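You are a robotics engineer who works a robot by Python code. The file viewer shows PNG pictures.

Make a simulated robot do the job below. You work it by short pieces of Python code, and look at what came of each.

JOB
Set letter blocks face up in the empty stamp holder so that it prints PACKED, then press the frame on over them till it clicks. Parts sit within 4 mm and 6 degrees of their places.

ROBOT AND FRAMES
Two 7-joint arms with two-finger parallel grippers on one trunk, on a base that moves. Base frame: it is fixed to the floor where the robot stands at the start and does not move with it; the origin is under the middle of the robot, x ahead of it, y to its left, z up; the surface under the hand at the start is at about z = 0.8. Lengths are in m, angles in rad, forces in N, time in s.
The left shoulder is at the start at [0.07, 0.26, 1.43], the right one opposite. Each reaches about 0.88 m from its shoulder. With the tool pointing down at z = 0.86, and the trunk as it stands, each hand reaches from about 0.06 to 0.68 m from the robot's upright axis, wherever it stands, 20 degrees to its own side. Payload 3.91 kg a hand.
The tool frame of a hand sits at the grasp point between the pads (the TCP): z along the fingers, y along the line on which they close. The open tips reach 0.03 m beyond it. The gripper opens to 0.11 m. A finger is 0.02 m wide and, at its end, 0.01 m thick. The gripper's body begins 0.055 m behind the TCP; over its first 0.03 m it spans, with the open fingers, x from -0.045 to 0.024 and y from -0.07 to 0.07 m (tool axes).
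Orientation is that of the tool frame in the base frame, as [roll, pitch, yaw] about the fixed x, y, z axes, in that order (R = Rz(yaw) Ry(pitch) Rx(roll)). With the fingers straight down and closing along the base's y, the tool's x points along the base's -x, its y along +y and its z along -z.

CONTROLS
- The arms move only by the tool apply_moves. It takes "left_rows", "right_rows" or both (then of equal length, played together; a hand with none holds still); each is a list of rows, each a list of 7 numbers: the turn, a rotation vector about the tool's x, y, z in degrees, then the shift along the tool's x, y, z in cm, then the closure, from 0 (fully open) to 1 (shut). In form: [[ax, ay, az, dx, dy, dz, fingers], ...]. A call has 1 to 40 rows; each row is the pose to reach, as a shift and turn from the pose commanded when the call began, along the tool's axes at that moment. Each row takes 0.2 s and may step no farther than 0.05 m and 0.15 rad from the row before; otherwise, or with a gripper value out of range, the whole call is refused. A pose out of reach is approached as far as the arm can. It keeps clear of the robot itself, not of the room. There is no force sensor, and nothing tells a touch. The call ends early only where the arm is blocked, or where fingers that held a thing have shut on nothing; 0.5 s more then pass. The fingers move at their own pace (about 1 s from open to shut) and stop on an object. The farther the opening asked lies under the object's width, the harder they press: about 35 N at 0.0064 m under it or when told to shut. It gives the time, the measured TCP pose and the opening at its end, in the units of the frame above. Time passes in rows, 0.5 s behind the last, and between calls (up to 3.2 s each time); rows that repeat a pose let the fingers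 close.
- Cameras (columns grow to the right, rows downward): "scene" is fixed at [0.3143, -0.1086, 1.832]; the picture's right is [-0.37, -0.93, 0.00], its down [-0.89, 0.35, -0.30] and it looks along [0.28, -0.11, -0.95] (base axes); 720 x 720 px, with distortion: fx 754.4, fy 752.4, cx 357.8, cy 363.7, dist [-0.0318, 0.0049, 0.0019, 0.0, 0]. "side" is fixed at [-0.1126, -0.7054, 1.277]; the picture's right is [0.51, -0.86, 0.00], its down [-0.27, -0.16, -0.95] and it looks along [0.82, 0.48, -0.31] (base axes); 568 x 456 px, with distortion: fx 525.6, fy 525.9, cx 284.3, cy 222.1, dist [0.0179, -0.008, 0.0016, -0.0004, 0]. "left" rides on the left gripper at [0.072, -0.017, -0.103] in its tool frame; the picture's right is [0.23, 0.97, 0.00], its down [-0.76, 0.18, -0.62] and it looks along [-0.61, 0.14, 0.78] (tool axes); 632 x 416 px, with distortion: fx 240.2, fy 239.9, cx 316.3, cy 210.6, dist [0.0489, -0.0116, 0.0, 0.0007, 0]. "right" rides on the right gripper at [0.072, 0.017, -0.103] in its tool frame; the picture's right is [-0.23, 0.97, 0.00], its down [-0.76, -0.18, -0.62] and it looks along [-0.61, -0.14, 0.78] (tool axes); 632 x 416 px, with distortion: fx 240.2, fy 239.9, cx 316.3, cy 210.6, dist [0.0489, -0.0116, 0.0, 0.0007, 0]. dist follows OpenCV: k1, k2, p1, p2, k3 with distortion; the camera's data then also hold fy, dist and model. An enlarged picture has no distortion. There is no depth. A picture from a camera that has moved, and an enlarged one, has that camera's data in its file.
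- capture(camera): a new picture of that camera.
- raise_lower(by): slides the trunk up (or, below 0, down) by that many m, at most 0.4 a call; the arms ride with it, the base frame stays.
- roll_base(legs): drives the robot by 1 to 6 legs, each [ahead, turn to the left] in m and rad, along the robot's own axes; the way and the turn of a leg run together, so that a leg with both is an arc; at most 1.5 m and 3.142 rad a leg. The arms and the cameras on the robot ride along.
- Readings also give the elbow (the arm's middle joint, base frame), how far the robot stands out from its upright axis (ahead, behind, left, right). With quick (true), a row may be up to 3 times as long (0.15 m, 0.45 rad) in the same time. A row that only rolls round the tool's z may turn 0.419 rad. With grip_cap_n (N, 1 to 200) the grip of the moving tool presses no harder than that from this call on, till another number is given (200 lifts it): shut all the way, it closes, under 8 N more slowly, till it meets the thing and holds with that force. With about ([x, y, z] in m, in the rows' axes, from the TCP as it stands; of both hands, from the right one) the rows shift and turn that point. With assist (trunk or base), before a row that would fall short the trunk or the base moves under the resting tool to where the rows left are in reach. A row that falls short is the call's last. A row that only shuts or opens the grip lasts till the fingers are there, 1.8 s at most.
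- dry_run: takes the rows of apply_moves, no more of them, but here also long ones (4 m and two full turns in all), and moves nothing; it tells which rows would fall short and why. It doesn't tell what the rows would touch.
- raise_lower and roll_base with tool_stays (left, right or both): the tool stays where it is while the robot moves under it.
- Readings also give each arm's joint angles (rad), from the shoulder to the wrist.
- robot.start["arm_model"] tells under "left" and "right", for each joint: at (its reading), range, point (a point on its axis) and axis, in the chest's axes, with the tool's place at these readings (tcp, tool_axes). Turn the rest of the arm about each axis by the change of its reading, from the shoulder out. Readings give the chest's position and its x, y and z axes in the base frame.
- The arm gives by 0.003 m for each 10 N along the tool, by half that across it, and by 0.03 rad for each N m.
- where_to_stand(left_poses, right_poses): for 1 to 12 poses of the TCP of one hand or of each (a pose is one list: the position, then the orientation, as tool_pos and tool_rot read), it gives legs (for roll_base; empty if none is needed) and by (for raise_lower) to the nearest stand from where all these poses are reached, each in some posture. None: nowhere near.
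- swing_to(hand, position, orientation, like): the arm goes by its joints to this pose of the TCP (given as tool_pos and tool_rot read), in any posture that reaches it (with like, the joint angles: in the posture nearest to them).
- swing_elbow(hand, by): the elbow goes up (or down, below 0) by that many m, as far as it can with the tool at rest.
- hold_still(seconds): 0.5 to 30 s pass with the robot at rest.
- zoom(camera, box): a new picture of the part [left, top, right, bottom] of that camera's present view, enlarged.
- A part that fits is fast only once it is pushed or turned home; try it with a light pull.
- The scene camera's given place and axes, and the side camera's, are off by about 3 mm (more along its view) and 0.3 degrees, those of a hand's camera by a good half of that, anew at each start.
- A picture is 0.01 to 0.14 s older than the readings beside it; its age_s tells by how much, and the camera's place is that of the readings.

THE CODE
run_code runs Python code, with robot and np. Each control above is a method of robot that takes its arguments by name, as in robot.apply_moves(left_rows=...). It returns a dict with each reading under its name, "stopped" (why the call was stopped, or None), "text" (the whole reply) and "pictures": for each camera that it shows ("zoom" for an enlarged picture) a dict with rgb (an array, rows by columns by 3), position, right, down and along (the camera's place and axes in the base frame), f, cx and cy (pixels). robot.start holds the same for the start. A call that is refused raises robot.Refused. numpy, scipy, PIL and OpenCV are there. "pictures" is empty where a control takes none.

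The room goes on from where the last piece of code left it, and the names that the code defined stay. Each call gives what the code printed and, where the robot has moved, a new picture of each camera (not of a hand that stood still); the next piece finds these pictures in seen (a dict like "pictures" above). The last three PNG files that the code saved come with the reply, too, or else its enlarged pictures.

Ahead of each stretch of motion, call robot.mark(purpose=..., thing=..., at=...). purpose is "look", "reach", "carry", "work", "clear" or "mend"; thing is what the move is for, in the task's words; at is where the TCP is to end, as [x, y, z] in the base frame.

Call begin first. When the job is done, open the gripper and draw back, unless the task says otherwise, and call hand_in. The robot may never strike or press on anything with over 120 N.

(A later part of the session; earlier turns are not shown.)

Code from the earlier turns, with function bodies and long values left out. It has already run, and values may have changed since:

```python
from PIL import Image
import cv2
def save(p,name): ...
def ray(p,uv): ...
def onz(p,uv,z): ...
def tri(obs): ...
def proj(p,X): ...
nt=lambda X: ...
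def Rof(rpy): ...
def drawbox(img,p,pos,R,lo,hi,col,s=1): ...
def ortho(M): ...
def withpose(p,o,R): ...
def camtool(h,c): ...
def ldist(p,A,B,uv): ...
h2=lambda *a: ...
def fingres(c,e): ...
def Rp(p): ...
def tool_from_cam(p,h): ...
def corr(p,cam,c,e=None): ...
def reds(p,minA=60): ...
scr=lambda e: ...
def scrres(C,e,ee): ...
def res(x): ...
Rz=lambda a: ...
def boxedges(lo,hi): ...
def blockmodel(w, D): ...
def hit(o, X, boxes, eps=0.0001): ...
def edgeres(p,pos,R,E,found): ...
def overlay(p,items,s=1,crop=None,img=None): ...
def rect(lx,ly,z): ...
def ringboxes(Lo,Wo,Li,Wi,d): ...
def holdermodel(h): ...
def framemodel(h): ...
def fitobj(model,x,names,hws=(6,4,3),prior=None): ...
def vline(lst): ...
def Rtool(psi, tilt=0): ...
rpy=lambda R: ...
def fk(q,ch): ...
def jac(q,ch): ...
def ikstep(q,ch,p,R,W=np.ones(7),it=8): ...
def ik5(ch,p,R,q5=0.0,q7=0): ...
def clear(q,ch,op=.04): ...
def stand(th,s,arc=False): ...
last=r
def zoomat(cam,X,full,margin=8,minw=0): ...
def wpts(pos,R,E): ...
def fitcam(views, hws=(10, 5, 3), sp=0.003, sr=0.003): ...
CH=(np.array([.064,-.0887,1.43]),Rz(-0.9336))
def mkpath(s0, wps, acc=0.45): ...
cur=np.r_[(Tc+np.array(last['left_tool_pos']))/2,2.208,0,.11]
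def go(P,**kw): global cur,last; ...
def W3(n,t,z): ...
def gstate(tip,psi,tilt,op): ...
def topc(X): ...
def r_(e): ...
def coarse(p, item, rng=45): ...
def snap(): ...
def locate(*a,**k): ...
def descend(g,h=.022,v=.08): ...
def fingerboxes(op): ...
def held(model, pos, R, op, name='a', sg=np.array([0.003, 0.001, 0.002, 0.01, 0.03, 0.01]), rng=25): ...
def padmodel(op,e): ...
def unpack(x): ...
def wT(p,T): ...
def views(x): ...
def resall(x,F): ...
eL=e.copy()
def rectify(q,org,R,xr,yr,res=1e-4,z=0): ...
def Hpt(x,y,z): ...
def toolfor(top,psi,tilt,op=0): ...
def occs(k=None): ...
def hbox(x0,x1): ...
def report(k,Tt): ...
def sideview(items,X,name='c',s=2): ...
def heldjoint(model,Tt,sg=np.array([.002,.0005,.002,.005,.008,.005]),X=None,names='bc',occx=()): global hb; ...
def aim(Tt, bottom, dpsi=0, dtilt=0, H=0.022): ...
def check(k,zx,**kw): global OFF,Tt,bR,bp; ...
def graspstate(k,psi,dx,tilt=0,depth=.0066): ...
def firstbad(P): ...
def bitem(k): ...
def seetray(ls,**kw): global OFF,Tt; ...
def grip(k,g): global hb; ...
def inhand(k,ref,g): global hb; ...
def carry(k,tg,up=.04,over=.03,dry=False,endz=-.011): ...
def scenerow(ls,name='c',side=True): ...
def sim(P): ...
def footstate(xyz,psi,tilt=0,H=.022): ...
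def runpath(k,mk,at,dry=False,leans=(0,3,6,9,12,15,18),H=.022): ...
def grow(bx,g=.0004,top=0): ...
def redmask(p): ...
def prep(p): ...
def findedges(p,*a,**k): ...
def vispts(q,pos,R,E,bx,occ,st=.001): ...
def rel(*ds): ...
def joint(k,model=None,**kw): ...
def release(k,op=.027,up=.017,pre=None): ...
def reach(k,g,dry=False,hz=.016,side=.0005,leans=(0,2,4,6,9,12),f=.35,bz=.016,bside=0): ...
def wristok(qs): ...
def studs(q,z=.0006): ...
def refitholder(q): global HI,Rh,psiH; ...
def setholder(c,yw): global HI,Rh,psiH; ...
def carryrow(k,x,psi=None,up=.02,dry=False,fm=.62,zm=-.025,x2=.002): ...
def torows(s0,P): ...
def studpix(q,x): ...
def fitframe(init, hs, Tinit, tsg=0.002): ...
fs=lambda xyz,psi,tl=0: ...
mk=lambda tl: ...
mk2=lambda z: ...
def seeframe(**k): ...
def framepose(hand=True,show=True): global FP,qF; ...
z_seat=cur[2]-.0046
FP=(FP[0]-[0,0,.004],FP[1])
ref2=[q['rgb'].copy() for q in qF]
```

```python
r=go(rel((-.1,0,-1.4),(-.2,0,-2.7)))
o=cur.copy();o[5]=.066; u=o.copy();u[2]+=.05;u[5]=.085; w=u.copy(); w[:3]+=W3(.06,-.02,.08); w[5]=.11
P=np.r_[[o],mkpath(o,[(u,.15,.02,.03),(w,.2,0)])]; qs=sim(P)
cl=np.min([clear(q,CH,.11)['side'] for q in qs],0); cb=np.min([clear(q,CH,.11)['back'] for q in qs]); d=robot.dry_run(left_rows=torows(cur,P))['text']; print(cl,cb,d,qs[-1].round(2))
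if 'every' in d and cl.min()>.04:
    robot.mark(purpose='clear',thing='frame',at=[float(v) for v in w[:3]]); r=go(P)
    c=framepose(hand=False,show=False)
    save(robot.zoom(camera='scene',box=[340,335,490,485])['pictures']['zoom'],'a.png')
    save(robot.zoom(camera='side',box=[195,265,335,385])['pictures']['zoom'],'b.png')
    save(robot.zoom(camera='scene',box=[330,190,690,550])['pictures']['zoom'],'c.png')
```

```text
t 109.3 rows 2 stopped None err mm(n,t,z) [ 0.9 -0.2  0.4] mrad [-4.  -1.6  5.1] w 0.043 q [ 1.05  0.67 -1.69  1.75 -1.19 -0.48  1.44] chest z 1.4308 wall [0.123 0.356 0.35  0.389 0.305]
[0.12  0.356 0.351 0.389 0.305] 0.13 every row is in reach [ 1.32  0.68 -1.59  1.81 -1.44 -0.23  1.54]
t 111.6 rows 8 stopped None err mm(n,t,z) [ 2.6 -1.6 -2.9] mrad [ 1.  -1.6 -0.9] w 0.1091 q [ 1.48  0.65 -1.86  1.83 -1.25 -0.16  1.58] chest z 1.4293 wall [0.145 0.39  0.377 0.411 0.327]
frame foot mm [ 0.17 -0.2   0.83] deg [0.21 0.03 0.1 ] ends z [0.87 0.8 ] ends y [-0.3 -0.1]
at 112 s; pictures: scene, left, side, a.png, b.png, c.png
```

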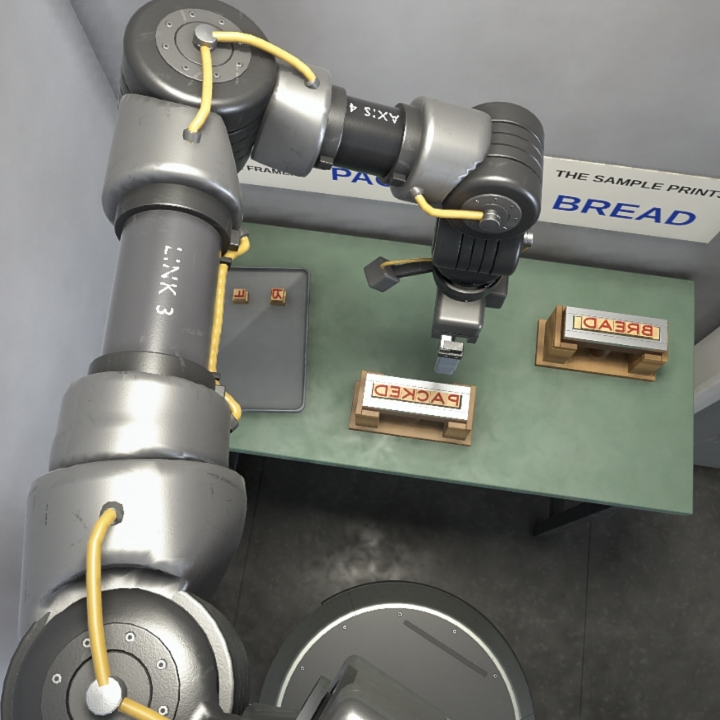

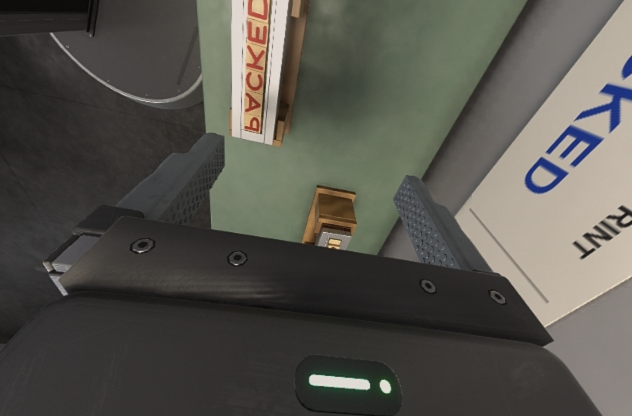

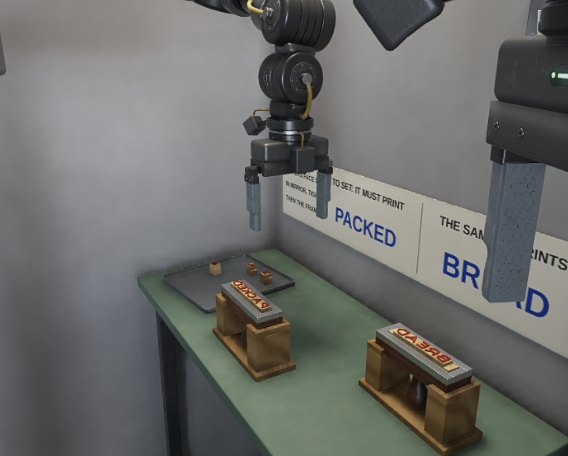

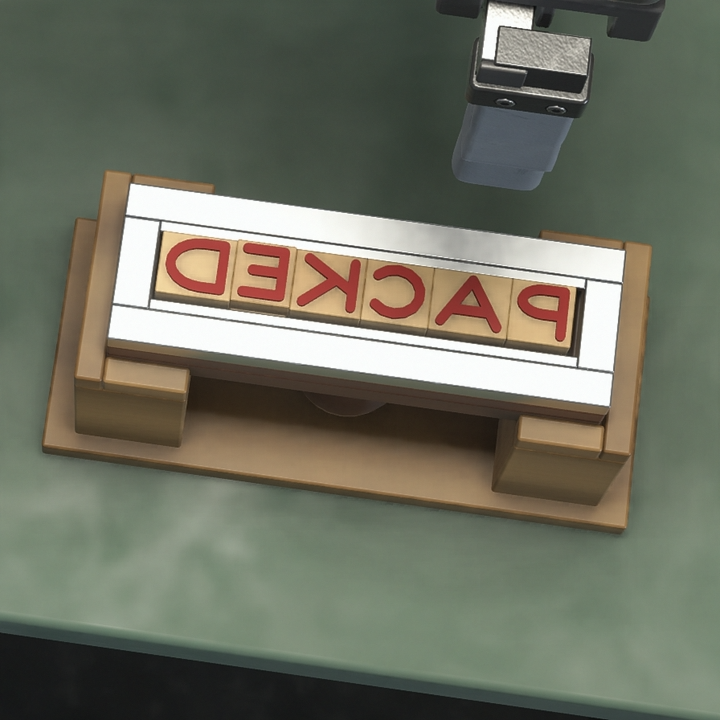

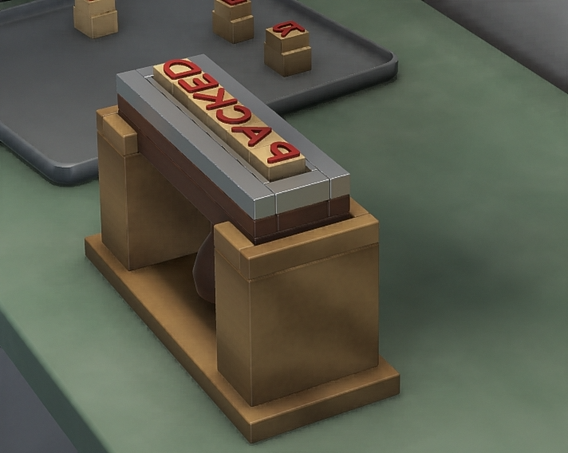

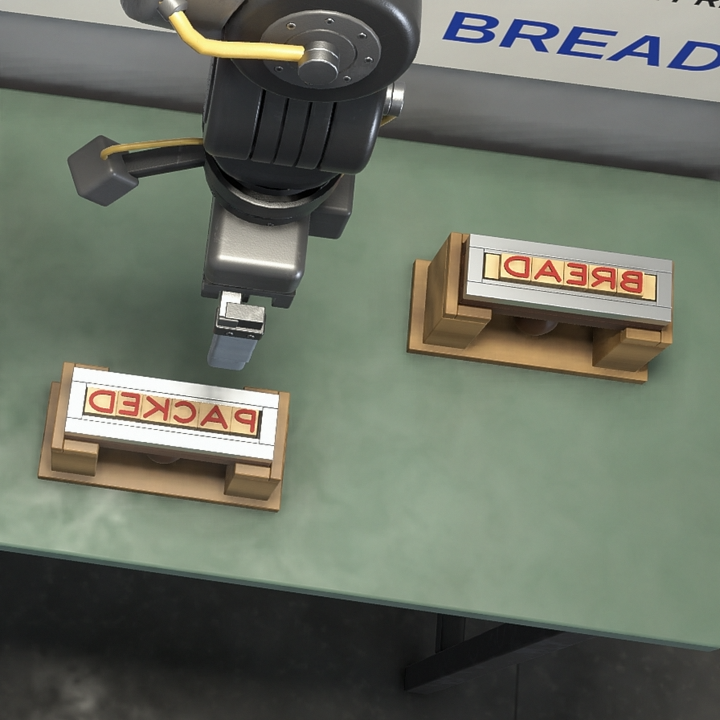

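Request:
hand_in()

```text
Handed in.
```

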